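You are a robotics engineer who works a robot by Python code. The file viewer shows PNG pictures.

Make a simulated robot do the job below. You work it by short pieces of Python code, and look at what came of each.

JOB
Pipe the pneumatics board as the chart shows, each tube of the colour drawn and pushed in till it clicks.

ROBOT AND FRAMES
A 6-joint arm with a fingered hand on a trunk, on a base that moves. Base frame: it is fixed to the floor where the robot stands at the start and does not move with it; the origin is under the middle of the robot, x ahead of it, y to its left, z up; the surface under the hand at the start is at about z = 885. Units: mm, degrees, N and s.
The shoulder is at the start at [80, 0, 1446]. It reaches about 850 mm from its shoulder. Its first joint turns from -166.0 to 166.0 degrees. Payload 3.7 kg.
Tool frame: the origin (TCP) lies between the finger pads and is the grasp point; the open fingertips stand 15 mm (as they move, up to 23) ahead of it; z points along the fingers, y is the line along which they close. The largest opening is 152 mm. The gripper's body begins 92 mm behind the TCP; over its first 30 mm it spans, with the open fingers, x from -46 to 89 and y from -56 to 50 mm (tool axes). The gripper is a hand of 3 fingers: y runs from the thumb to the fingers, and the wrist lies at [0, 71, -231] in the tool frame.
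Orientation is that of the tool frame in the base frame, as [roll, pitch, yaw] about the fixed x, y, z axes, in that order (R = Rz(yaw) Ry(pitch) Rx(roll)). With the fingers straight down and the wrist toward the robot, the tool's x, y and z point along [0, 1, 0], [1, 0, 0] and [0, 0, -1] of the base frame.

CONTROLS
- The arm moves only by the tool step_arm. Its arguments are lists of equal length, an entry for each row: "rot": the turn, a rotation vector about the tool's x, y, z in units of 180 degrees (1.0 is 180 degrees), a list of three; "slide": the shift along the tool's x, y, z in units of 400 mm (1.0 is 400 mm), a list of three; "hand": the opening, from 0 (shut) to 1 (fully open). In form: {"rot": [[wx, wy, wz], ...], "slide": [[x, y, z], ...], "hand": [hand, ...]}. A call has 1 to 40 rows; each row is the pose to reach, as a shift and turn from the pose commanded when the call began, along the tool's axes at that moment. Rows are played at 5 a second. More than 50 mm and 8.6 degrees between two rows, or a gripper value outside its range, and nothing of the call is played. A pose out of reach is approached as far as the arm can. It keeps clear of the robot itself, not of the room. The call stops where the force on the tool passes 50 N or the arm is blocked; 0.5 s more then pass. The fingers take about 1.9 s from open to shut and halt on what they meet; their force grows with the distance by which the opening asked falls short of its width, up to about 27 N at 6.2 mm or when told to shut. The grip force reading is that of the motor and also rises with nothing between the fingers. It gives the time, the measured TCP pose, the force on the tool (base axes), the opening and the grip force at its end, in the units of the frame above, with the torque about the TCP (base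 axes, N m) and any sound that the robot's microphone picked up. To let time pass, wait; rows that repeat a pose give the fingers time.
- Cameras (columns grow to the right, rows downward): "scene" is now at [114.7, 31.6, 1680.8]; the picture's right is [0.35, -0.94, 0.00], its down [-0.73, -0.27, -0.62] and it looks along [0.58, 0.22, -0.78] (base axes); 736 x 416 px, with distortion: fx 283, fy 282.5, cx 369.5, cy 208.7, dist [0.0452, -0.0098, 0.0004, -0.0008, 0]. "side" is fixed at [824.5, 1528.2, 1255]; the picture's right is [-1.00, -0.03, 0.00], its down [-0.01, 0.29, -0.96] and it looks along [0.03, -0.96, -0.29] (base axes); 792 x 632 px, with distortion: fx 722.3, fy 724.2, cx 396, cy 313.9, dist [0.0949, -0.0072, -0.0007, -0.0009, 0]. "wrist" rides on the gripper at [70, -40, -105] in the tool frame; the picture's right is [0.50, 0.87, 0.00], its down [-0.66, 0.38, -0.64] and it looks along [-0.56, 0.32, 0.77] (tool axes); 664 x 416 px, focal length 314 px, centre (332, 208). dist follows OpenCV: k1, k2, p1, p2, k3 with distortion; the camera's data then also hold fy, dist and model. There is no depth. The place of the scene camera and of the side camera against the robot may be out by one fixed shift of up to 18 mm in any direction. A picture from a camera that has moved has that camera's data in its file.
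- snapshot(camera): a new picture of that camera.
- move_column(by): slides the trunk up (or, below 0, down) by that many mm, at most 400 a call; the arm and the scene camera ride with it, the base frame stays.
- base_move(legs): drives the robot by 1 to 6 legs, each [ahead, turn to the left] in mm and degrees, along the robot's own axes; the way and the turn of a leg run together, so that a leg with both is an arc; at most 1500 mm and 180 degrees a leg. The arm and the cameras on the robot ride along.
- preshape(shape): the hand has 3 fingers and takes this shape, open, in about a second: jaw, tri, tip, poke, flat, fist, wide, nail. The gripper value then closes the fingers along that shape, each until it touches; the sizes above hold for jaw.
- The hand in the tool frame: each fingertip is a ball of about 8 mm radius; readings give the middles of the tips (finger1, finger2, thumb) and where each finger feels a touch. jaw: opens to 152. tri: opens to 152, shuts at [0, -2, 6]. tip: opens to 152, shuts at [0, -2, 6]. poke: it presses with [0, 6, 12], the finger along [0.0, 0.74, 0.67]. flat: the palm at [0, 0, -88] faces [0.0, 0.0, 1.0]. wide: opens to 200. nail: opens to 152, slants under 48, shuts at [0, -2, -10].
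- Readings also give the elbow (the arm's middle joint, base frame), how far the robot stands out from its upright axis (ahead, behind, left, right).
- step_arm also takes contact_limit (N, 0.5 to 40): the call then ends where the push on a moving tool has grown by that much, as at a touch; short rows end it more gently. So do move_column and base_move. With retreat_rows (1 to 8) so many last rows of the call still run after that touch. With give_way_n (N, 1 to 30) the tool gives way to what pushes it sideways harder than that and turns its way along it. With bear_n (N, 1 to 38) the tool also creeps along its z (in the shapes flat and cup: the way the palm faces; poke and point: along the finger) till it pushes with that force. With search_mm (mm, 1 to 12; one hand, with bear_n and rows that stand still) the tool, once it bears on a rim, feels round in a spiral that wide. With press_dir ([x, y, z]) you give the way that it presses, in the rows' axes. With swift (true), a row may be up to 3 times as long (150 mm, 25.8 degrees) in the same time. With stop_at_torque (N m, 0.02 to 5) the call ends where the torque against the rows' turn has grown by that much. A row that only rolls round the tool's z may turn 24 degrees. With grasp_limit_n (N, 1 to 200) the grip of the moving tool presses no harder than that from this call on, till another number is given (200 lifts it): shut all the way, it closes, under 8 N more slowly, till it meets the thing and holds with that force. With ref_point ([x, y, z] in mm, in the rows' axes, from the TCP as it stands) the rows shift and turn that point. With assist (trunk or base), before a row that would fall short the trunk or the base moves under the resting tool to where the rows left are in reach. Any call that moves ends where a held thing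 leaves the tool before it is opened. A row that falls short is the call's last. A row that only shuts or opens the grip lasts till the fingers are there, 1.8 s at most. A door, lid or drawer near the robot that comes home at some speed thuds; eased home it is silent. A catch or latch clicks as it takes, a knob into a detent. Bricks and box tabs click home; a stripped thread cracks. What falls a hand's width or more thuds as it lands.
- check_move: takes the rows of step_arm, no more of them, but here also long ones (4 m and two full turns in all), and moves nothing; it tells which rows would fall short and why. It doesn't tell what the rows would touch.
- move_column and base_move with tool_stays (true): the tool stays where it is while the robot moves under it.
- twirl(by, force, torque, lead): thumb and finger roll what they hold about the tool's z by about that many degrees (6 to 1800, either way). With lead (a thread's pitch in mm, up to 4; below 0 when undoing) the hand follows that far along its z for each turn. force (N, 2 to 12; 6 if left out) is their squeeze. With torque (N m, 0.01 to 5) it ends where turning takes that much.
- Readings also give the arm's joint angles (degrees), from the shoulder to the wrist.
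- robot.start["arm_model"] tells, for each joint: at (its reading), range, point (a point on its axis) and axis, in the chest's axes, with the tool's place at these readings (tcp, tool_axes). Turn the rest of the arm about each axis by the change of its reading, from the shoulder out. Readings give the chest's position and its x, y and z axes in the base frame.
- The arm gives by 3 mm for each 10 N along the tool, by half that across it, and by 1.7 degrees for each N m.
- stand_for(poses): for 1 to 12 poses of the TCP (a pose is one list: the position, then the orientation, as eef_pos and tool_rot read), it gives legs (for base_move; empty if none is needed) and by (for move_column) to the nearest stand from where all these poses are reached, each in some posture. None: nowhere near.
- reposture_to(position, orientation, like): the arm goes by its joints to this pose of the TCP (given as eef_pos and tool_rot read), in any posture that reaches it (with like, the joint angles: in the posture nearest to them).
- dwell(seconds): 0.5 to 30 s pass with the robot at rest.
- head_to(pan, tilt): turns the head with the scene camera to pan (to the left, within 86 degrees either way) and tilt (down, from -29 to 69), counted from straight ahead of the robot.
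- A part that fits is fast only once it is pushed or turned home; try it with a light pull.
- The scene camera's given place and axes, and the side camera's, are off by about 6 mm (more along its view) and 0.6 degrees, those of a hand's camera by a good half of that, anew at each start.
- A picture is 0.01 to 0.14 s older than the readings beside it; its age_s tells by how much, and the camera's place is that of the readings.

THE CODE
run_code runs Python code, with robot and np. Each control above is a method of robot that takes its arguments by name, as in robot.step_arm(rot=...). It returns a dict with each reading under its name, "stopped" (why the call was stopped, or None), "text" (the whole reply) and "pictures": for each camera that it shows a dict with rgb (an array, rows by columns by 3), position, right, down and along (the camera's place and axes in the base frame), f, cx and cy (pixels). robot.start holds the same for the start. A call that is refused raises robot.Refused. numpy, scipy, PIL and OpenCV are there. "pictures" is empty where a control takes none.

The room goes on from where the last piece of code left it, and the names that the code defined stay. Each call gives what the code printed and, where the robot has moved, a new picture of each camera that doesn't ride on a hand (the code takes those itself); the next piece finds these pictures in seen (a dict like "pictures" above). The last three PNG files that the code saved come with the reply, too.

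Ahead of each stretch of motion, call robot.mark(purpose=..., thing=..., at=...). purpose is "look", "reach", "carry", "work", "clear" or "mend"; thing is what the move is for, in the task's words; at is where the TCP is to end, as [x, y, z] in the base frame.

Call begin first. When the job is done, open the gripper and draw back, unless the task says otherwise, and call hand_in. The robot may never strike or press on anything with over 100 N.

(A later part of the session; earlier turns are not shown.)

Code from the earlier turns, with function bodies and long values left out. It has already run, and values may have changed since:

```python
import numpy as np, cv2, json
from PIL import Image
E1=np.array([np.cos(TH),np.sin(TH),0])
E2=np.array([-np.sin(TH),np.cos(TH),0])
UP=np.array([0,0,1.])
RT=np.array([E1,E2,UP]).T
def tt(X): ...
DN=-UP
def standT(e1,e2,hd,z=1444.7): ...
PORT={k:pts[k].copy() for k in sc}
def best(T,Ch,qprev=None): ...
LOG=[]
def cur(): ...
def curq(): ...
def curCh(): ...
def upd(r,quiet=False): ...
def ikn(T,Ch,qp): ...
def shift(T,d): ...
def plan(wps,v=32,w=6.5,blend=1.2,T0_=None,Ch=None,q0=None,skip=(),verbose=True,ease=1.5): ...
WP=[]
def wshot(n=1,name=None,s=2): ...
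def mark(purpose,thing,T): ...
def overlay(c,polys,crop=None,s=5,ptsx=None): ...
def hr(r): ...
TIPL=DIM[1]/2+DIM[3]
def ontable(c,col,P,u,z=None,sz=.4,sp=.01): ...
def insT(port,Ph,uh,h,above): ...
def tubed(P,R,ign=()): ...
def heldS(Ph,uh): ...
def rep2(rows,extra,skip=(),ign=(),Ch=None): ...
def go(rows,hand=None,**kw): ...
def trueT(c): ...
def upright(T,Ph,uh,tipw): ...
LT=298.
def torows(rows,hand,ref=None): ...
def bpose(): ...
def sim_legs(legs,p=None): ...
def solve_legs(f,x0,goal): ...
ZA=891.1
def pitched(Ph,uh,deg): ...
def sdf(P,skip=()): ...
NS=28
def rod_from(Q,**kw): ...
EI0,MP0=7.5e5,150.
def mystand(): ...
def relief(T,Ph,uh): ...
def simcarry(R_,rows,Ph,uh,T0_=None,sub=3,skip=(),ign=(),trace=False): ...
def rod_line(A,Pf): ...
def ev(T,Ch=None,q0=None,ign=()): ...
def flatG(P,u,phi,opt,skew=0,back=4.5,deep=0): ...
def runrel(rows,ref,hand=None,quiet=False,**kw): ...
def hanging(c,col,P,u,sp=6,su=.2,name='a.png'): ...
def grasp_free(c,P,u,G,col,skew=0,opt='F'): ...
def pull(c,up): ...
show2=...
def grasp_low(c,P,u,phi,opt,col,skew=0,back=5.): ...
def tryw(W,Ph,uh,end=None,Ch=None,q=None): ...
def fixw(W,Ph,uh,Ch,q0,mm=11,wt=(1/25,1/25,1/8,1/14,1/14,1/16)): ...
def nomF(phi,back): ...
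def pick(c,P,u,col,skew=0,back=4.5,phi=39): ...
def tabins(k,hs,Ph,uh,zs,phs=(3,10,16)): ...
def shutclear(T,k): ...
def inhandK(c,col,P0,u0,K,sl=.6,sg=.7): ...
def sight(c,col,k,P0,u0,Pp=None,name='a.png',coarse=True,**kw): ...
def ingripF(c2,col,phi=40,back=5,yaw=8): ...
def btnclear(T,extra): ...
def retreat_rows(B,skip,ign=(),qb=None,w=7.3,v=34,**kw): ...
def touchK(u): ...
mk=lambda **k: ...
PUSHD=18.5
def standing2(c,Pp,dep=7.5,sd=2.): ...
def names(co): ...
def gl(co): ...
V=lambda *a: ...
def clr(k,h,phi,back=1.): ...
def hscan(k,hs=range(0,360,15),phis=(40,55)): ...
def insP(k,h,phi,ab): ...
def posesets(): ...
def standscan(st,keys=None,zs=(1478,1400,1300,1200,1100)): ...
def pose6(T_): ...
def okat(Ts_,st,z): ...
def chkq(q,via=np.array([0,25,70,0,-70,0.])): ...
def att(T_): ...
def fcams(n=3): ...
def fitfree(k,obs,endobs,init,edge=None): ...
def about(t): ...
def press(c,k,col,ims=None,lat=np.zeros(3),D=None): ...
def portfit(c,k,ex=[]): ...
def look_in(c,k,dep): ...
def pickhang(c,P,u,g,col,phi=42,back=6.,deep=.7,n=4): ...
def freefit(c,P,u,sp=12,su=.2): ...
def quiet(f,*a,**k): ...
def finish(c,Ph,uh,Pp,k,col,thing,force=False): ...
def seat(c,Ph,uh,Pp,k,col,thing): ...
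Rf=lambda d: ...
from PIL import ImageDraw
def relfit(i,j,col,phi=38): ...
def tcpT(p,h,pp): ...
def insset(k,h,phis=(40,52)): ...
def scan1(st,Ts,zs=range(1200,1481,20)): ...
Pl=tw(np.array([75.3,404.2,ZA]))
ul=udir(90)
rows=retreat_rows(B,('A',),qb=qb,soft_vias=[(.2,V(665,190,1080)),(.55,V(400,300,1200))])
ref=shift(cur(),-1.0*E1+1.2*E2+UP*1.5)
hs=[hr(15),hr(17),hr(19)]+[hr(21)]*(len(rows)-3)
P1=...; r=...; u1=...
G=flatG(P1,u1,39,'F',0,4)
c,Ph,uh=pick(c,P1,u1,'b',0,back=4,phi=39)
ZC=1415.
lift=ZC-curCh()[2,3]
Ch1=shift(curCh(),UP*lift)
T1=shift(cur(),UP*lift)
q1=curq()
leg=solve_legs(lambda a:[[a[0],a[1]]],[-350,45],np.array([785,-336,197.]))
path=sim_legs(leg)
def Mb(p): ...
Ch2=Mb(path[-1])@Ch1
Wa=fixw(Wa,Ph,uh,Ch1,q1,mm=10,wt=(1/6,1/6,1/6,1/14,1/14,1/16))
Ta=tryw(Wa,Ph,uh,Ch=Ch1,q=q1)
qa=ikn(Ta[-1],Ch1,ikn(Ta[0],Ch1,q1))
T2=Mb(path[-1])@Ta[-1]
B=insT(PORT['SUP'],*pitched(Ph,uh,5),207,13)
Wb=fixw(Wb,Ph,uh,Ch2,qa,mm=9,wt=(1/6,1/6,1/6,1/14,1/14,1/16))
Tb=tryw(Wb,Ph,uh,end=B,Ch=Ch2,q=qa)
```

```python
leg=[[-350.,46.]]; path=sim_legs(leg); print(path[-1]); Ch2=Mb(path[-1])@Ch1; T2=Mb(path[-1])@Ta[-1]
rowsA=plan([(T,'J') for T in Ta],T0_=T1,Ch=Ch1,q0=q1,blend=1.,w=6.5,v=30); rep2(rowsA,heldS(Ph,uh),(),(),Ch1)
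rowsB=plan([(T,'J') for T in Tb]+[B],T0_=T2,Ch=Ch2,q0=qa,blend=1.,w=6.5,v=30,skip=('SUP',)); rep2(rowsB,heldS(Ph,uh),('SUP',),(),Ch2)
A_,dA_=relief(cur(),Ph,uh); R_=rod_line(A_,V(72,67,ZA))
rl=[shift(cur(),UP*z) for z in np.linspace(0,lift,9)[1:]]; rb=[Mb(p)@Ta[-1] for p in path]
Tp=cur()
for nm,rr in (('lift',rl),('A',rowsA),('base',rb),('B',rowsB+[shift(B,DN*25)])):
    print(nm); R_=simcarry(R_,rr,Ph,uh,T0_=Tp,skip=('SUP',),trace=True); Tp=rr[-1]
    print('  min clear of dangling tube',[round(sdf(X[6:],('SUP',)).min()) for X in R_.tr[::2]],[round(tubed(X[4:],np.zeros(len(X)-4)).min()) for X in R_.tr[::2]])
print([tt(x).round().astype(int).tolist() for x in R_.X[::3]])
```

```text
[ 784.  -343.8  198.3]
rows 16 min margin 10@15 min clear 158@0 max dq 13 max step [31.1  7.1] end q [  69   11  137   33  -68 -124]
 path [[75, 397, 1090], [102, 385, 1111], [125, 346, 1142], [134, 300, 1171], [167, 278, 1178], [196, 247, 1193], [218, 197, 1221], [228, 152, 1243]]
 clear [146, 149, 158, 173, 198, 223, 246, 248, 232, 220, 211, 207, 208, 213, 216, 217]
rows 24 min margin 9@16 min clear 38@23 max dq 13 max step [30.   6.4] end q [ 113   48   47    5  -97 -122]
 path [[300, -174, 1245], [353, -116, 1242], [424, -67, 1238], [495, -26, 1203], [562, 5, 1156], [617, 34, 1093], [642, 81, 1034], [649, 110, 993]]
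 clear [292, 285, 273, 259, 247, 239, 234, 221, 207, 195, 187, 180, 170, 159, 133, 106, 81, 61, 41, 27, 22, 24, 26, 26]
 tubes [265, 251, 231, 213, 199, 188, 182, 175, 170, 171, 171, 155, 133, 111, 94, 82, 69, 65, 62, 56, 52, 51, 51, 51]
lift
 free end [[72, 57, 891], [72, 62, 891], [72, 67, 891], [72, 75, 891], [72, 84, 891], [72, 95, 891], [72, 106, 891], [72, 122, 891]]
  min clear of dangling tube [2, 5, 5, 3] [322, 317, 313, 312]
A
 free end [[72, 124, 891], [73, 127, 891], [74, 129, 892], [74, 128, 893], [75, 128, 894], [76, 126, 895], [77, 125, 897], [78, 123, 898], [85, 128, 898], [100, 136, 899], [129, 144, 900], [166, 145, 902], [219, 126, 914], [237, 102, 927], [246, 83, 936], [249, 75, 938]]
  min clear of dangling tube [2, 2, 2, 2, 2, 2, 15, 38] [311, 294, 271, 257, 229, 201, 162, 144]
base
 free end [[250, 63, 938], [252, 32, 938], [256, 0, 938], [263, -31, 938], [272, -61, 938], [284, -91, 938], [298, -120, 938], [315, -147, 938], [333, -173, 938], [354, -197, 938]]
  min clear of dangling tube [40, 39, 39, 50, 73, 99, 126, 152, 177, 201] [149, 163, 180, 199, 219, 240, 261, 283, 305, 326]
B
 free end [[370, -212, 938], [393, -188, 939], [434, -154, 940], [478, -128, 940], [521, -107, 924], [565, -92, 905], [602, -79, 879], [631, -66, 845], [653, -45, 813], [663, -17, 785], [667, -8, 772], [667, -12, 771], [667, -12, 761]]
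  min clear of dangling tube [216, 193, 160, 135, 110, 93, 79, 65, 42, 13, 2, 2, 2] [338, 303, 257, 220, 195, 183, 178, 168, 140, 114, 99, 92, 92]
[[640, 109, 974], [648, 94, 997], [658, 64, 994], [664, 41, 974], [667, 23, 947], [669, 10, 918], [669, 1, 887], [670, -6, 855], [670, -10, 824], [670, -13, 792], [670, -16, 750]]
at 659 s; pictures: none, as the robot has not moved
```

```python
mark('carry','last blue tube, first plug to the air supply port',B[:3,3])
r=upd(robot.move_column(by=float(lift)))
okk=r['touch'][0] is not None and r['touch'][1] is not None if 'touch' in r else False
if okk:
    rowsA=plan([(T,'J') for T in Ta],blend=1.,w=6.5,v=30); r=go(rowsA,0)
    okk=r is not None and 'touch' in r and r['touch'][0] is not None and not r['stopped']
if okk:
    r=upd(robot.base_move(legs=leg)); print(bpose())
    c=wshot(2); Ph,uh=ingripF(c,'b',44,5)
```

```text
t 661.5 stop: the held thing left the tool; the commanded pose is now the measured one | tbl [  73.5  398.4 1023.6] F [1.  0.6 0.4] open 18.5 grip 26.5 q [ 29  49  43 -89 -33 -92] zc 1341.0
    fingertips: [[11.0, 6.6, 2.0], [-9.9, 6.0, 3.5], [-0.7, -1.1, -2.9]]
    touch: [[5.4, 8.3, 8.2], [-4.5, 6.9, 7.0], -]
    stopped: the held thing left the tool; the commanded pose is now the measured one
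rows 17 min margin 5@16 min clear 122@13 max dq 12 max step [32.6  7.1] end q [  69   24  142   31  -83 -114]
t 665.5 stop: None | tbl [ 229.2  150.4 1247.3] F [ 0.9  0.7 -0.5] open 18.4 grip 26.7 q [  69   25  142   32  -83 -114] zc 1340.5
    fingertips: [[10.4, 6.0, 1.8], [-9.9, 6.0, 3.5], [-0.7, -1.1, -2.9]]
    touch: [[5.2, 7.2, 7.0], [-5.3, 6.5, 5.9], -]
    joints allow a turn about the tool's z of: [40.0, -40.0]
t 668.4 stop: None | tbl [ 300.  -167.2 1247.5] F [-0.1  0.3  0.3] open 18.4 grip 27.4 q [  69   25  142   32  -83 -114] zc 1341.0
    fingertips: [[10.4, 6.0, 1.8], [-9.9, 6.0, 3.5], [-0.7, -1.1, -2.9]]
    touch: [[5.0, 7.3, 7.3], [-4.9, 7.0, 7.1], -]
[ 781.1 -347.6 -162.9]
wrist picture 208
in hand P [ 0.3  3.7 12.6] u [0.005, -0.756, 0.655] phi 49.1 tip [  0.4 -15.   28.7] err 0.19 n 57 [0.3 0.2 0.6 0.9 0.7]
in hand P [ 0.3  3.6 12.6] u [0.003, -0.753, 0.658] tip [  0.4 -14.9  28.8] err 0.19 n 57 [0.3 0.2 0.5 0.8 0.7]
skew -0.1 phi 48.9 lat -0.3 back 5.2 deep 1.0
at 668 s; pictures: scene, side, a.png
```

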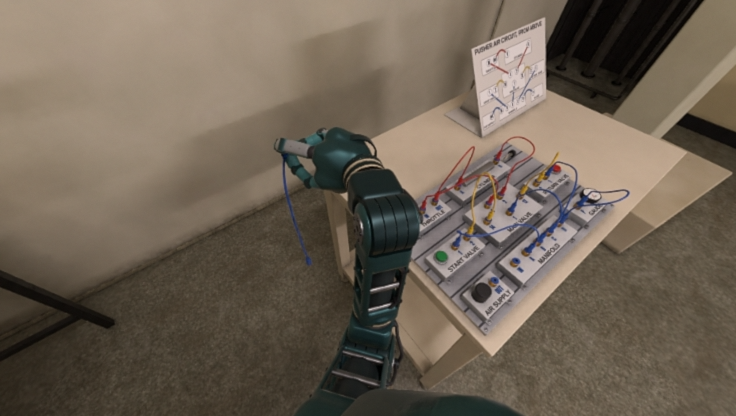

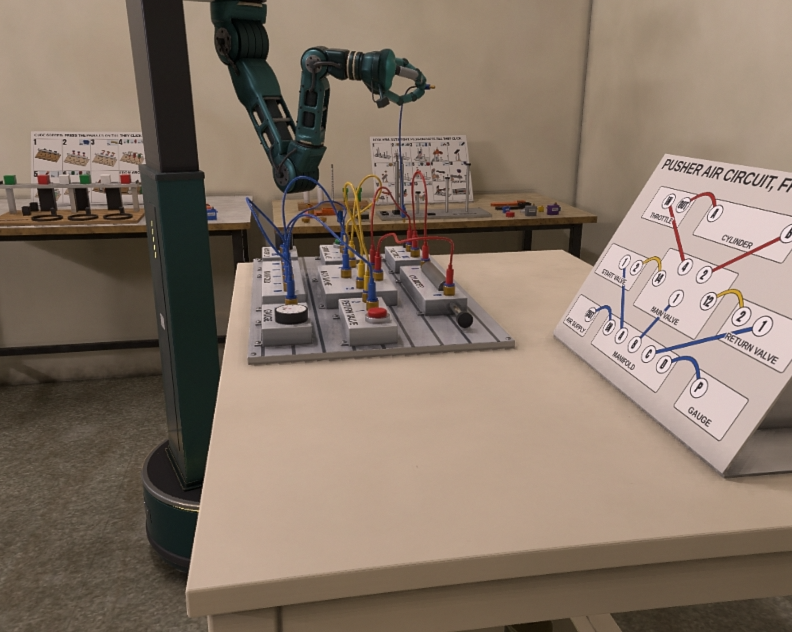

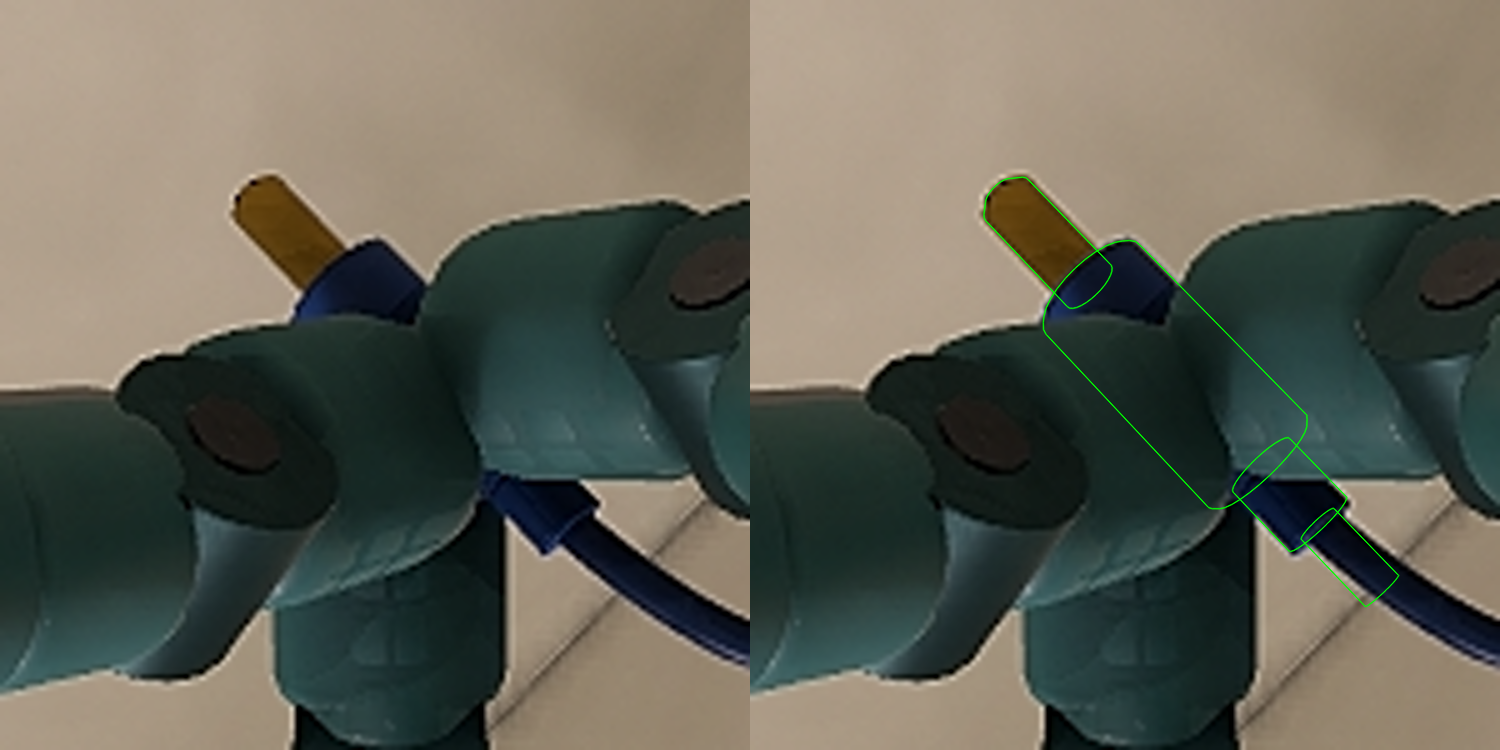

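```python
for z in (1341,1370,1400,1420):
    Ch=standT(*mystand(),z); out=[]
    for h in (200,207,214):
        o=[]
        for pp in (0,7):
            rs=[best(insT(PORT['SUP'],*pitched(Ph,uh,pp),h,ab),Ch) for ab in (-24,13)]; o.append([(round(b[1]),round(b[0][2]),round(b[0][4])) if b[0] is not None else None for b in rs])
        out.append((h,o))
    print(z,out)
for h in (195,200,207,214,220):
    print(h,[shutclear(insT(PORT['SUP'],*pitched(Ph,uh,pp),h,-17),'SUP') for pp in (0,7)])
```

```text
1341 [(200, [[(8, 57, -107), (1, 63, -114)], [(11, 47, -104), (4, 55, -111)]]), (207, [[(11, 49, -104), (4, 56, -111)], [(15, 35, -98), (8, 45, -107)]]), (214, [[(15, 40, -100), (7, 48, -108)], [None, (11, 31, -101)]])]
1370 [(200, [[(14, 52, -101), (7, 59, -108)], [(18, 39, -97), (10, 49, -105)]]), (207, [[(18, 42, -97), (10, 51, -105)], [None, (14, 37, -101)]]), (214, [[(10, 30, -91), (13, 42, -102)], [None, None]])]
1400 [(200, [[(21, 44, -94), (13, 53, -102)], [(4, 24, -86), (17, 42, -98)]]), (207, [[(11, 31, -88), (16, 44, -99)], [None, (3, 23, -90)]]), (214, [[None, (13, 33, -94)], [None, None]])]
1420 [(200, [[(16, 36, -88), (17, 48, -98)], [None, (14, 34, -93)]]), (207, [[None, (18, 38, -94)], [None, None]]), (214, [[None, (1, 21, -85)], [None, None]])]
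195 ['shut c11(0) thumb [20.0, 15.0, 17.0, 25.0] t67', 'shut c10(47) thumb [17.0, 10.0, 10.0, 18.0] t72']
200 ['shut c13(0) thumb [20.0, 15.0, 16.0, 24.0] t62', 'shut c10(47) thumb [17.0, 10.0, 10.0, 17.0] t68']
207 ['shut c15(46) thumb [20.0, 15.0, 16.0, 24.0] t56', 'shut c9(47) thumb [17.0, 10.0, 9.0, 16.0] t61']
214 ['shut c15(46) thumb [20.0, 15.0, 18.0, 22.0] t50', 'shut c10(46) thumb [17.0, 10.0, 11.0, 15.0] t55']
220 ['shut c15(46) thumb [20.0, 15.0, 19.0, 18.0] t44', 'shut c10(48) thumb [17.0, 10.0, 13.0, 10.0] t49']
at 668 s; pictures: none, as the robot has not moved
```

```python
P2h,u2h=pitched(Ph,uh,2.5); B=insT(PORT['SUP'],P2h,u2h,208,12)
Wb=[((410,-75,1195),326,14,-82),((515,-18,1145),313,28,-84),((595,25,1078),299,50,-84),((631,78,1015),290,72,-82)]
Wb=fixw(Wb,Ph,uh,curCh(),curq(),mm=7,wt=(1/6,1/6,1/6,1/14,1/14,1/16)); Tb=tryw(Wb,Ph,uh,end=B)
rowsB=plan([(T,'J') for T in Tb]+[B],blend=1.,w=6.5,v=30,skip=('SUP',)); rep2(rowsB,heldS(Ph,uh),('SUP',),())
print(robot.check_move(**torows(rowsB,0))['text'][:200])
A_,dA_=relief(cur(),Ph,uh); R_=rod_from(np.array([A_+dA_*min(s,40)+DN*max(s-25,0) for s in np.linspace(0,LT,40)]),EI=EI0,mp=MP0)
R_=simcarry(R_,[cur()]*6,Ph,uh); print(tt(R_.X[NS+2]))
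R_=simcarry(R_,rowsB+[shift(B,DN*25)],Ph,uh,skip=('SUP',),trace=True)
print('  min clear of dangling tube',[round(sdf(X[6:],('SUP',)).min()) for X in R_.tr[::2]]); print([tt(x).round().astype(int).tolist() for x in R_.X[::3]])
```

```text
((410.0, -75.0, 1195.0), 326.0, 14.0, -82.0) ([97, 23, 133, 53, -91, -116], 14)
((515.0, -18.0, 1145.0), 313.0, 28.0, -84.0) ([113, 23, 129, 51, -102, -115], 13)
((595.0, 25.0, 1078.0), 298.0, 44.0, -86.0) ([121, 23, 122, 38, -108, -115], 7)
((631.0, 78.0, 1015.0), 290.0, 60.0, -84.0) ([119, 29, 101, 24, -108, -119], 7)
end ([114, 52, 51, 10, -109, -122], 6)
rows 24 min margin 2@20 min clear 33@23 max dq 12 max step [30.   6.5] end q [ 114   52   51   10 -109 -122]
 path [[302, -165, 1246], [352, -112, 1220], [424, -65, 1195], [496, -24, 1162], [564, 11, 1117], [619, 50, 1062], [644, 89, 1012], [649, 110, 989]]
 clear [289, 277, 259, 236, 215, 198, 185, 172, 156, 143, 134, 124, 118, 117, 98, 76, 52, 34, 26, 22, 23, 25, 25, 25]
 tubes [261, 244, 217, 192, 169, 150, 135, 125, 121, 125, 127, 112, 96, 83, 72, 61, 59, 61, 61, 56, 54, 53, 53, 53]
every row is in reach
fingertips at the last pose, as now bent (base frame): [[1102.0, 95.0, 987.0], [1089.0, 110.0, 986.0], [1102.0, 108.0, 985.0]]
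[ 362.5 -215.   938.9]
 free end [[364, -214, 938], [387, -190, 925], [429, -156, 911], [477, -128, 899], [521, -106, 882], [565, -90, 864], [601, -74, 839], [632, -60, 811], [652, -31, 780], [664, -7, 760], [665, -10, 761], [666, -15, 761], [665, -12, 760]]
  min clear of dangling tube [218, 192, 157, 129, 106, 90, 73, 58, 27, 3, 2, 2, 2]
[[640, 109, 973], [645, 93, 997], [653, 63, 994], [658, 39, 974], [661, 22, 947], [663, 9, 918], [664, 0, 887], [665, -5, 855], [665, -9, 823], [665, -11, 791], [666, -14, 750]]
at 670 s; pictures: scene, side
```

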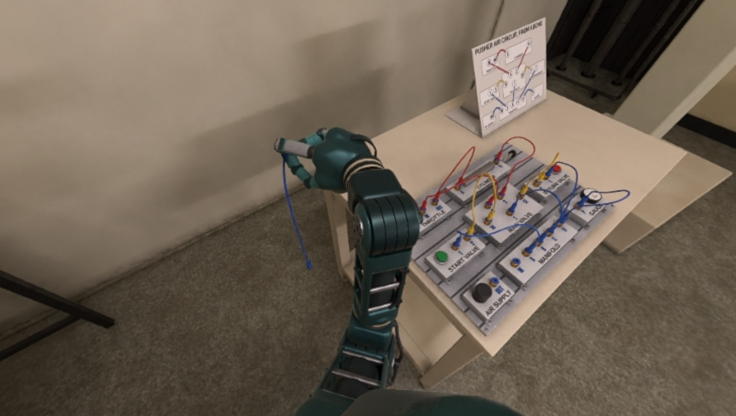

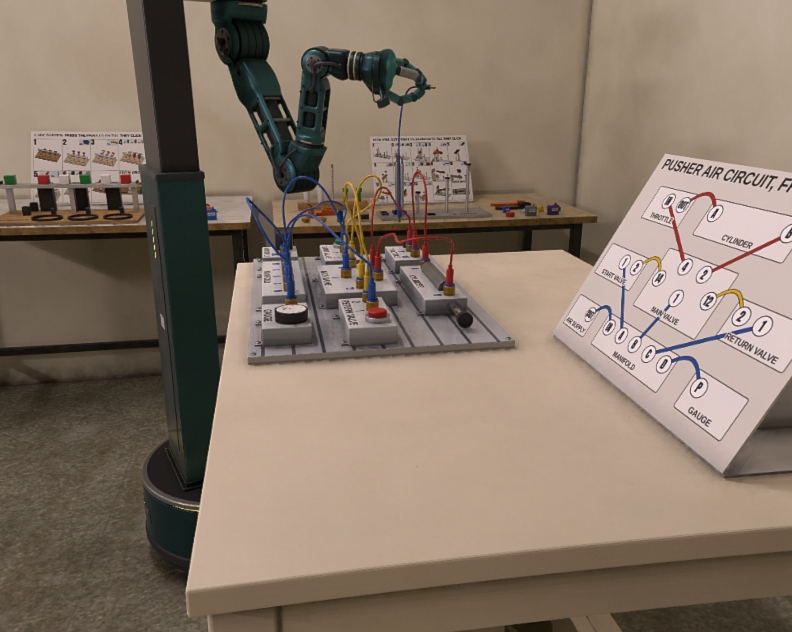

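```python
mark('carry','last blue tube, first plug to the air supply port',B[:3,3])
r=go(rowsB,0)
c=wshot(3); Ph,uh,Pp=sight(c,'b','SUP',*pitched(Ph,uh,3))
```

```text
t 674.9 stop: None | tbl [649.8 116.  984.3] F [-0.4  0.2  0.3] open 18.4 grip 26.7 q [ 114   53   49   10 -108 -122] zc 1342.0
    fingertips: [[10.4, 6.0, 1.8], [-9.9, 6.0, 3.5], [-0.7, -1.1, -2.9]]
    touch: [[4.9, 7.1, 6.9], [-4.9, 6.3, 7.2], -]
    joints allow a turn about the tool's z of: [20.0, -60.0]
wrist picture 209
in hand P [ 0.4  3.1 12.4] u [-0.011, -0.778, 0.628] phi 51.1 tip [  0.1 -16.   27.9] err 0.25 n 57 [0.3 0.2 0.5 1.  0.8]
in hand P [ 0.2  3.1 12.7] u [-0.014, -0.775, 0.632] tip [ -0.1 -15.9  28.3] err 0.26 n 58 [0.3 0.2 0.5 0.9 0.7]
skew 0.8 phi 50.8 lat -0.3 back 5.7 deep 1.0
port [639.3 109.4 942.7] map [639.5 108.9 942.7] err 0.14 n 142 | tip-port [-0.3  0.3 10.6] tilt [-0.9  0.4]
at 675 s; pictures: scene, side, a.png
```

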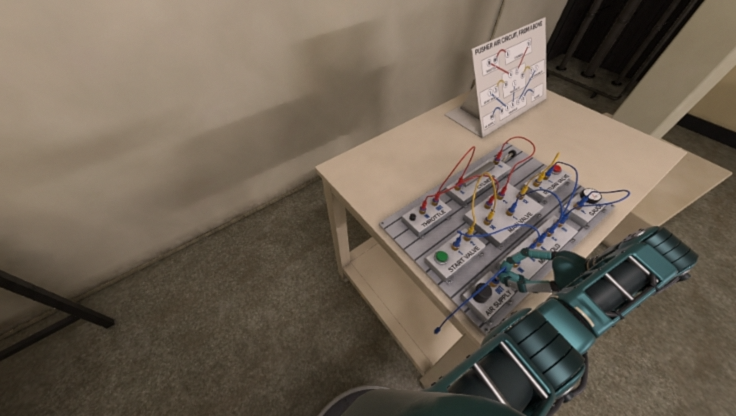

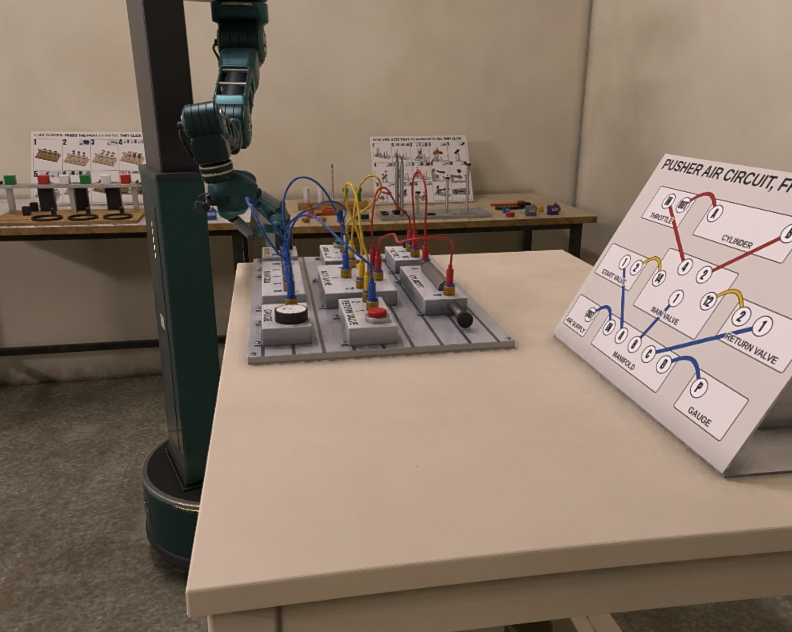

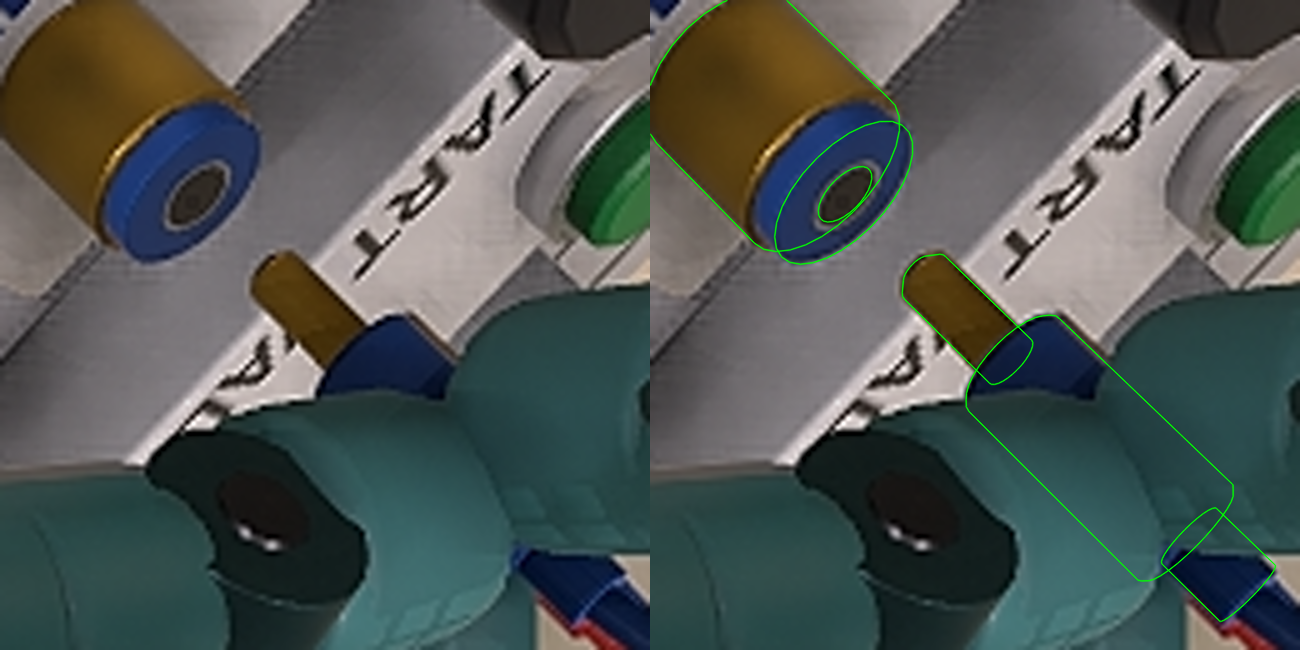

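```python
T=upright(trueT(c),Ph,uh,Pp+DN*17); print(shutclear(T,'SUP'),ev(shift(T,DN*9)))
c,Ph,uh,Pp,ok=finish(c,Ph,uh,Pp,'SUP','b','last blue tube, first plug into the air supply port')
if ok:
    c=wshot(2); Pq=portfit(c,'SUP'); Ps,us=standing2(c,Pq,11.5)
```

```text
shut c14(46) thumb [20.0, 14.0, 15.0, 22.0] t56 ('m14 c16 t58', [114, 53, 40, 9, -100, -124])
t 677.2 stop: stopped in row 9: the force on the tool changed by as much as was asked; the commanded pose now lies on the row's line, as far along as the tool got | tbl [650.5 115.6 965.5] F [-0.7  0.5 -0.4] open 18.3 grip 26.7 q [ 114   53   45    9 -105 -123] zc 1342.0
    fingertips: [[10.4, 6.0, 1.8], [-9.9, 6.0, 3.5], [0.6, 0.0, -3.0]]
    touch: [[4.3, 7.0, 7.2], [-5.2, 7.3, 6.6], -]
    joints allow a turn about the tool's z of: [20.0, -60.0]
    stopped in row 9: the force on the tool changed by as much as was asked; the commanded pose now lies on the row's line, as far along as the tool got
wrist picture 210
stem depth about 8.6
wrist picture 211
port [640.3 108.7 941.9] err 0.17 n 128
standing plug [641.9 108.7 959.4] tilt [-4.5  0.7] depth 7.0 err 0.16 n 38
skew 3.4 phi 47.4 lat -1.3 back 4.8 deep 2.9
pinch - port [-0.4 -0.2 22.4]
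CHECK before push
seated False
at 677 s; pictures: scene, side, b.png
```

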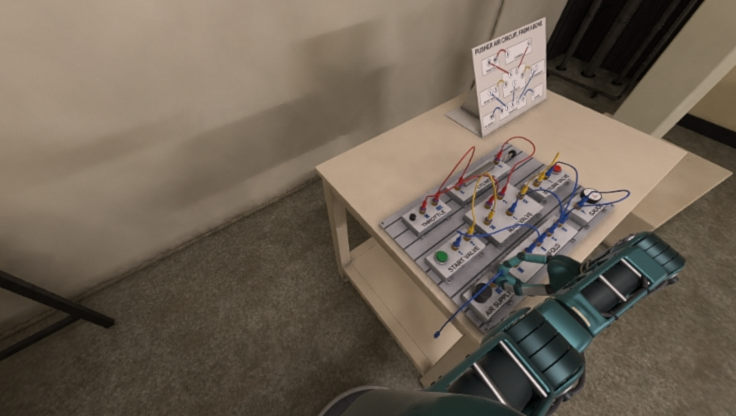

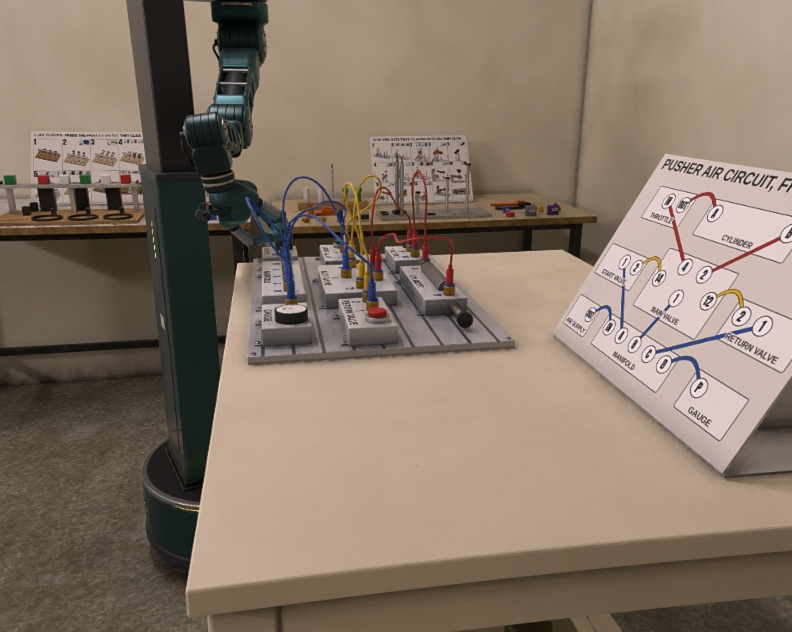

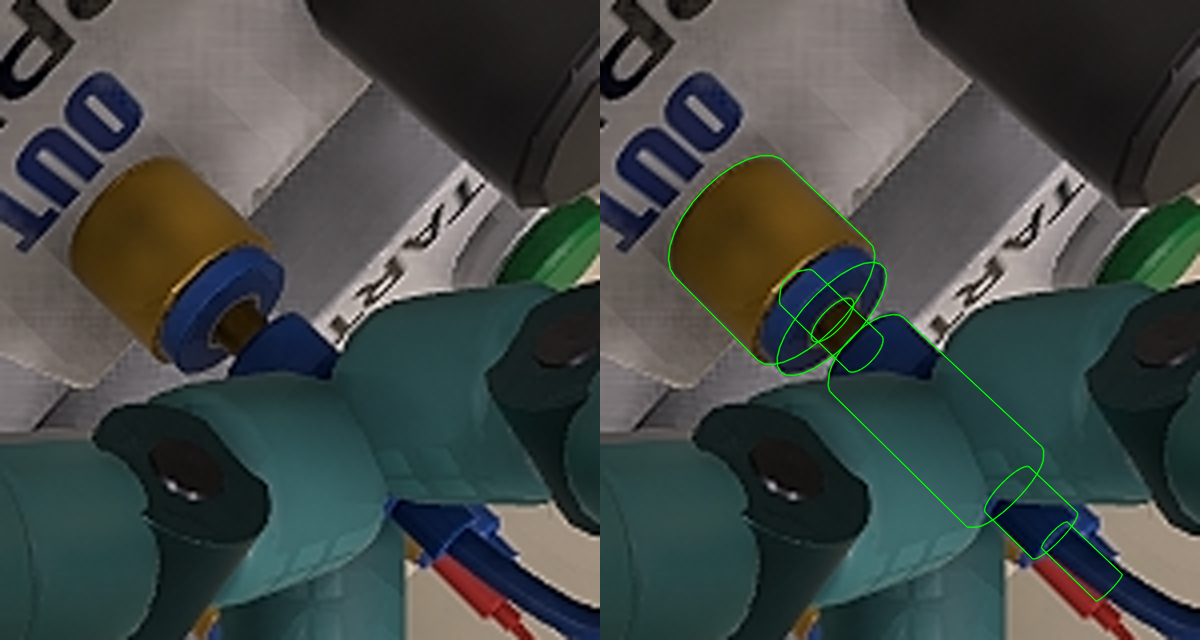

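```python
c,ok=press(c,'SUP','b',lat=np.zeros(3),D=PUSHD); print(ok)
c=wshot(2); Pq=portfit(c,'SUP'); Ps,us=standing2(c,Pq,11.5)
```

```text
t 678.1 stop: None | tbl [649.2 116.  955.9] F [-1.  -1.9 16.5] open 18.8 grip 27.4 q [ 114   54   41    9 -101 -124] zc 1341.3
    fingertips: [[10.4, 6.0, 1.8], [-9.9, 6.0, 3.5], [0.6, 0.0, -3.0]]
    touch: [[5.6, 7.5, 9.1], [-4.6, 7.0, 6.7], -]
    joints allow a turn about the tool's z of: [10.0, -60.0]
    heard: snap
wrist picture 212
moved [ -0.4   1.8 -10.8]
t 679.2 stop: None | tbl [649.5 115.  957. ] F [ 0.1 -0.3 -8. ] open 18.2 grip 26.6 q [ 114   53   44    9 -103 -123] zc 1340.6
    fingertips: [[10.4, 6.0, 1.8], [-9.9, 6.0, 3.5], [0.6, 0.0, -3.0]]
    touch: [[4.6, 6.7, 7.5], [-4.3, 6.6, 7.3], -]
    joints allow a turn about the tool's z of: [20.0, -60.0]
wrist picture 213
moved [ 0.1 -0.6  2.5]
True
wrist picture 214
port [640.5 109.7 942. ] err 0.13 n 92
standing plug [640.5 109.8 954.7] tilt [-0.1  0.2] depth 11.9 err 0.07 n 18
at 679 s; pictures: scene, side, b.png
```

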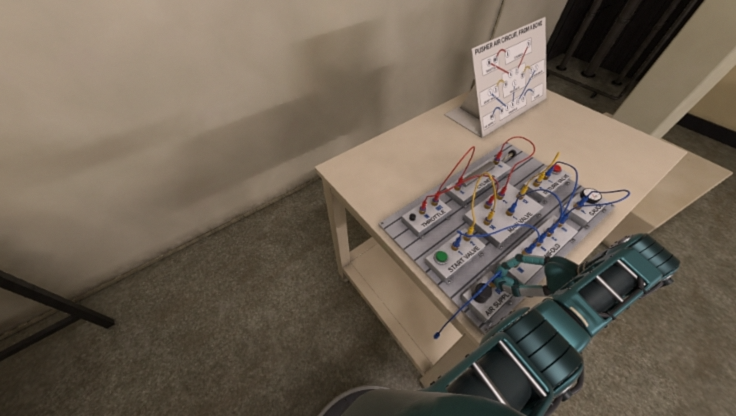

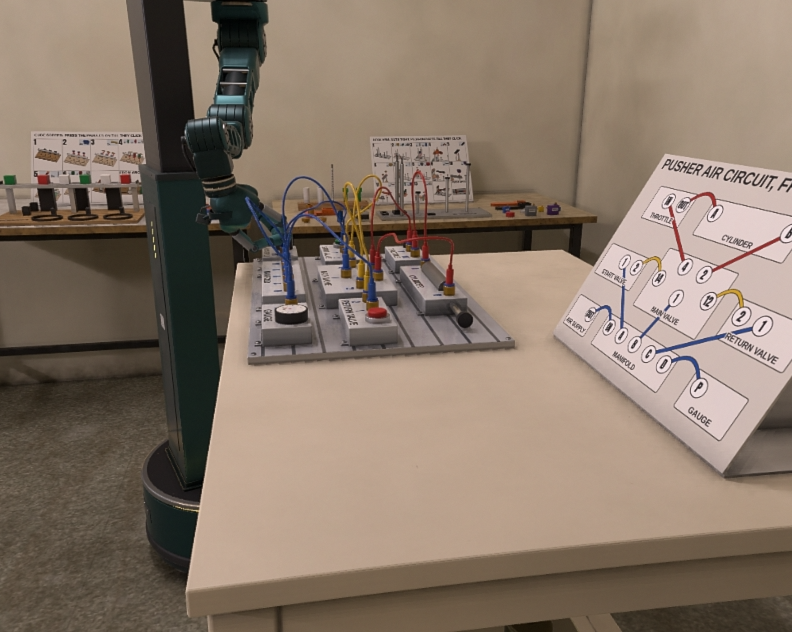

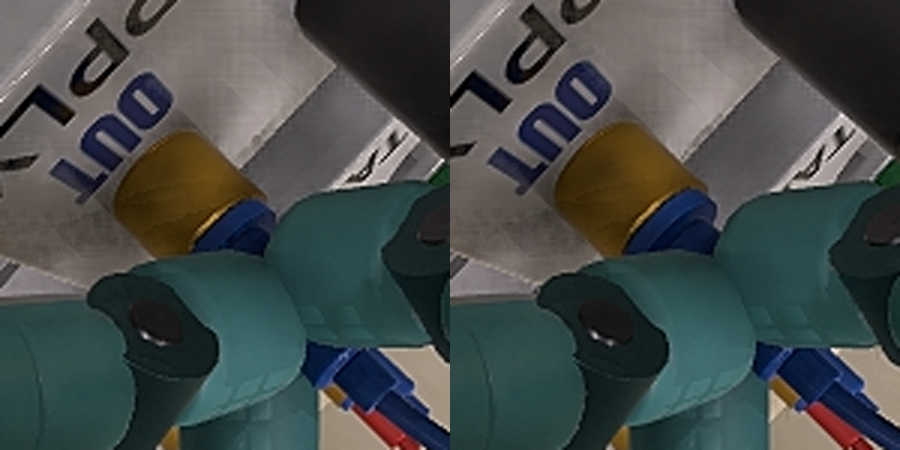

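```python
names=list(PORT)
wpos=np.array([w['T'][:3,3] for w in WP])
def near(p):
    d=[np.linalg.norm((PORT[k]-p)[:2]) for k in names]; return names[int(np.argmin(d))]
SN=[i for i,l in enumerate(LOG) if 'heard' in l.get('text','') and ('snap' in l['text'] or 'click' in l['text'])]
for i in SN:
    k=near(np.array(LOG[i]['eef_pos'])); print('---',k,[x for x in LOG[i]['text'].split('\n') if 'heard' in x])
    for j in range(i,min(i+5,len(LOG))):
        l=LOG[j]; p=np.array(l['eef_pos'])
        if np.linalg.norm((PORT[k]-p)[:2])>25 or p[2]>1000: break
        wi=[a for a in range(len(WP)) if np.linalg.norm(wpos[a]-p)<.02]
        print('   ',j,l['clock'],'z %.1f'%p[2],'F',(np.array(l['ft_force'])@RT).round(1),'grip',l['gripper_force'],'pics',wi,str(l['stopped'])[:30])
```

```text
--- TO ['heard: snap']
    12 50.2 z 954.5 F [-3.7  1.6 15.6] grip 26.9 pics [13] None
    13 51.6 z 956.6 F [-0.4 -0.5 -4.3] grip 26.9 pics [14] stopped in row 4: the held thi
--- CA ['heard: snap']
    23 92.9 z 959.6 F [ 1.1 -1.2 21.1] grip 26.8 pics [23] None
    24 93.7 z 960.1 F [-0.4  0.2 -2.6] grip 26.9 pics [24] None
--- CB ['heard: snap']
    33 133.3 z 963.6 F [ 1.2  0.6 15.5] grip 27.1 pics [31] None
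    34 134.2 z 965.5 F [ 2.8 -0.4 -5.2] grip 27.3 pics [32] None
--- M2 ['heard: snap']
    46 166.8 z 963.9 F [ 2.2  2.4 14.2] grip 26.7 pics [47] None
    47 167.6 z 965.4 F [ 1.5  1.6 -0.4] grip 27.6 pics [48] None
--- M1 ['heard: snap']
    57 199.5 z 958.1 F [ 1.9 -0.1 16.4] grip 27.2 pics [56] None
    58 200.3 z 958.6 F [ 0.9 -3.  -1.9] grip 27.4 pics [57] None
--- B ['heard: snap']
    63 217.1 z 953.4 F [ 0.2  2.8 15.5] grip 27.3 pics [62] None
    64 217.9 z 956.0 F [ 2.2 -0.4 -6.6] grip 26.9 pics [63] None
--- R2 ['heard: snap']
    77 264.7 z 952.6 F [ 0.4  0.1 16.7] grip 27.2 pics [73] None
    78 265.8 z 953.6 F [ 0.7  3.1 -0.1] grip 27.0 pics [74] None
--- M12 ['heard: snap']
    85 282.9 z 956.4 F [ 6.1  3.7 13.8] grip 26.3 pics [79] None
    86 284.0 z 957.6 F [ 3.4 -0.5 -3.3] grip 27.4 pics [80] None
--- R1 ['heard: snap']
    93 324.1 z 950.8 F [-1.  -0.8 17. ] grip 26.6 pics [87] None
    94 324.9 z 951.1 F [ 0.8  1.  -0.8] grip 27.2 pics [88] None
--- C ['heard: snap']
    101 344.4 z 958.9 F [ 0.2  0.3 17.3] grip 27.1 pics [93] None
    102 345.8 z 960.6 F [ 0.1 -0.1 -2.1] grip 26.7 pics [94] stopped in row 3: the held thi
--- P ['heard: snap']
    110 384.5 z 954.0 F [ 1.6  1.9 17. ] grip 27.2 pics [100] None
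    111 385.6 z 955.6 F [ 0.6  0.6 -5.5] grip 26.6 pics [101] None
--- D ['heard: snap']
    120 418.9 z 956.6 F [-0.6  0.2 14.4] grip 27.0 pics [110] None
    121 419.6 z 956.6 F [-1.5 -2.8 -2.2] grip 26.8 pics [111] None
--- TI ['heard: snap']
    137 495.9 z 957.1 F [-2.3 -2.4 11.5] grip 26.4 pics [121] None
    138 497.0 z 958.3 F [-2.9  0.8 -8.7] grip 26.9 pics [122] None
--- M4 ['heard: snap']
    145 514.4 z 959.9 F [-1.4 -3.7 18.8] grip 26.9 pics [130] None
    146 515.2 z 960.0 F [-0.7 -1.7 -4.7] grip 26.9 pics [131] None
--- S2 ['heard: snap']
    155 545.8 z 956.4 F [-2.6 -4.   3.1] grip 27.4 pics [139] stopped in row 4: the held thi
    156 546.9 z 964.5 F [-1.8 -2.6 -3.9] grip 27.2 pics [140, 141] None
    157 550.0 z 969.7 F [-0.5  0.7  0.3] grip 26.7 pics [142] None
    158 551.9 z 963.3 F [ 1.  -1.  -2.8] grip 27.4 pics [143] stopped in row 7: the force on
    159 553.6 z 969.1 F [ 0.3 -0.9  0.7] grip 0.1 pics [144] None
--- S2 ['heard: snap']
    161 555.5 z 957.6 F [-0.3 -2.  19.5] grip 27.5 pics [146] None
    162 556.4 z 958.9 F [ 0.3 -3.1 -1. ] grip 27.6 pics [147] None
    163 557.3 z 961.9 F [ 2.5 -3.4 -5.2] grip 27.0 pics [148] None
--- M14 ['heard: snap']
    178 584.7 z 956.8 F [ 2.7 -6.9 11.6] grip 26.7 pics [168] None
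    179 585.8 z 958.8 F [ 4.  -0.6 -6.1] grip 26.4 pics [169] None
--- S1 ['heard: snap']
    188 618.4 z 953.4 F [-2. -1. 18.] grip 26.7 pics [180] None
    189 619.4 z 956.0 F [ 0.2 -0.6 -2.2] grip 27.4 pics [181] None
    190 619.9 z 958.6 F [ 1.  -1.2 -3.2] grip 26.6 pics [182] None
    191 620.7 z 954.3 F [-1.4 -2.3 13. ] grip 26.8 pics [183] None
--- A ['heard: snap']
    203 646.8 z 955.3 F [-0.1 -3.8 13.2] grip 27.5 pics [203] None
    204 647.7 z 956.0 F [ 2.4 -2.8 -1.1] grip 27.1 pics [204, 205] None
--- SUP ['heard: snap']
    213 678.1 z 955.9 F [-1.  -1.9 16.5] grip 27.4 pics [212] None
    214 679.2 z 957.0 F [ 0.1 -0.3 -8. ] grip 26.6 pics [213, 214] None
at 679 s; pictures: none, as the robot has not moved
```

```python
chk=[('TO',13,14),('CA',23,24),('CB',31,32),('M2',47,48),('M1',56,57),('B',62,63),('R2',73,74),('M12',79,80),('R1',87,88),('C',93,94),('P',100,101),('D',110,111),('TI',121,122),('M4',130,131),('S2',146,147),('S2',146,148),('M14',168,169),('S1',180,181),('S1',180,182),('A',203,204),('SUP',212,213)]
import io,contextlib
def dmeas(i,k,d0=11.5):
    with contextlib.redirect_stdout(io.StringIO()):
        ci=WP[i]; Pq=portfit(ci,k); Ps,us=standing2(ci,Pq,d0)
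    return Pq[2]-(Ps+us*TIPL)[2],Pq,Ps,us
tiles=[]
for k,i,j in chk:
    try:
        a=dmeas(i,k); b=dmeas(j,k); print(k,i,j,'push %.1f pull %.1f'%(a[0],b[0]),'hand over port: %.1f -> %.1f'%(trueT(WP[i])[2,3]-a[1][2],trueT(WP[j])[2,3]-b[1][2]))
    except Exception as e: print(k,e)
for k,i,j in chk:
    t=np.concatenate([overlay(WP[x],[],(290,130,390,250),2) for x in (i,j)],1); im=Image.fromarray(t); ImageDraw.Draw(im).text((3,3),'%s %d %d'%(k,i,j),fill=(0,255,0)); tiles.append(np.array(im))
tiles+= [tiles[0]*0]*3
Image.fromarray(np.concatenate([np.concatenate(tiles[a:a+4],1) for a in range(0,24,4)],0)).save('a.png')
```

```text
TO 13 14 push 12.2 pull 12.1 hand over port: 11.0 -> 13.7
CA 23 24 push 13.2 pull 13.1 hand over port: 18.2 -> 18.6
CB 31 32 push 12.9 pull 12.6 hand over port: 21.3 -> 22.6
M2 47 48 push 12.2 pull 12.5 hand over port: 22.0 -> 22.6
M1 56 57 push 12.7 pull 12.7 hand over port: 15.0 -> 15.7
B 62 63 push 10.1 pull 12.2 hand over port: 11.4 -> 13.6
R2 73 74 push 12.8 pull 13.4 hand over port: 8.7 -> 9.5
M12 79 80 push 12.4 pull 10.7 hand over port: 14.2 -> 15.5
R1 87 88 push 10.2 pull 10.0 hand over port: 7.3 -> 7.7
C 93 94 push 12.4 pull 12.0 hand over port: 15.5 -> 17.5
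P 100 101 push 11.5 pull 12.5 hand over port: 10.4 -> 12.5
D 110 111 push 12.9 pull 12.6 hand over port: 13.7 -> 14.3
TI 121 122 push 12.7 pull 12.2 hand over port: 13.7 -> 16.1
M4 130 131 push 12.6 pull 12.7 hand over port: 17.3 -> 18.0
S2 146 147 push 12.4 pull 12.4 hand over port: 15.7 -> 17.2
S2 146 148 push 12.4 pull 11.2 hand over port: 15.7 -> 18.7
M14 168 169 push 11.2 pull 10.9 hand over port: 14.4 -> 15.8
S1 180 181 push 12.2 pull 12.0 hand over port: 10.9 -> 12.7
S1 180 182 push 12.2 pull 10.4 hand over port: 10.9 -> 14.8
A 203 204 push 12.4 pull 12.1 hand over port: 13.1 -> 14.0
SUP 212 213 push 10.0 pull 12.3 hand over port: 11.8 -> 13.8
at 679 s; pictures: a.png
```

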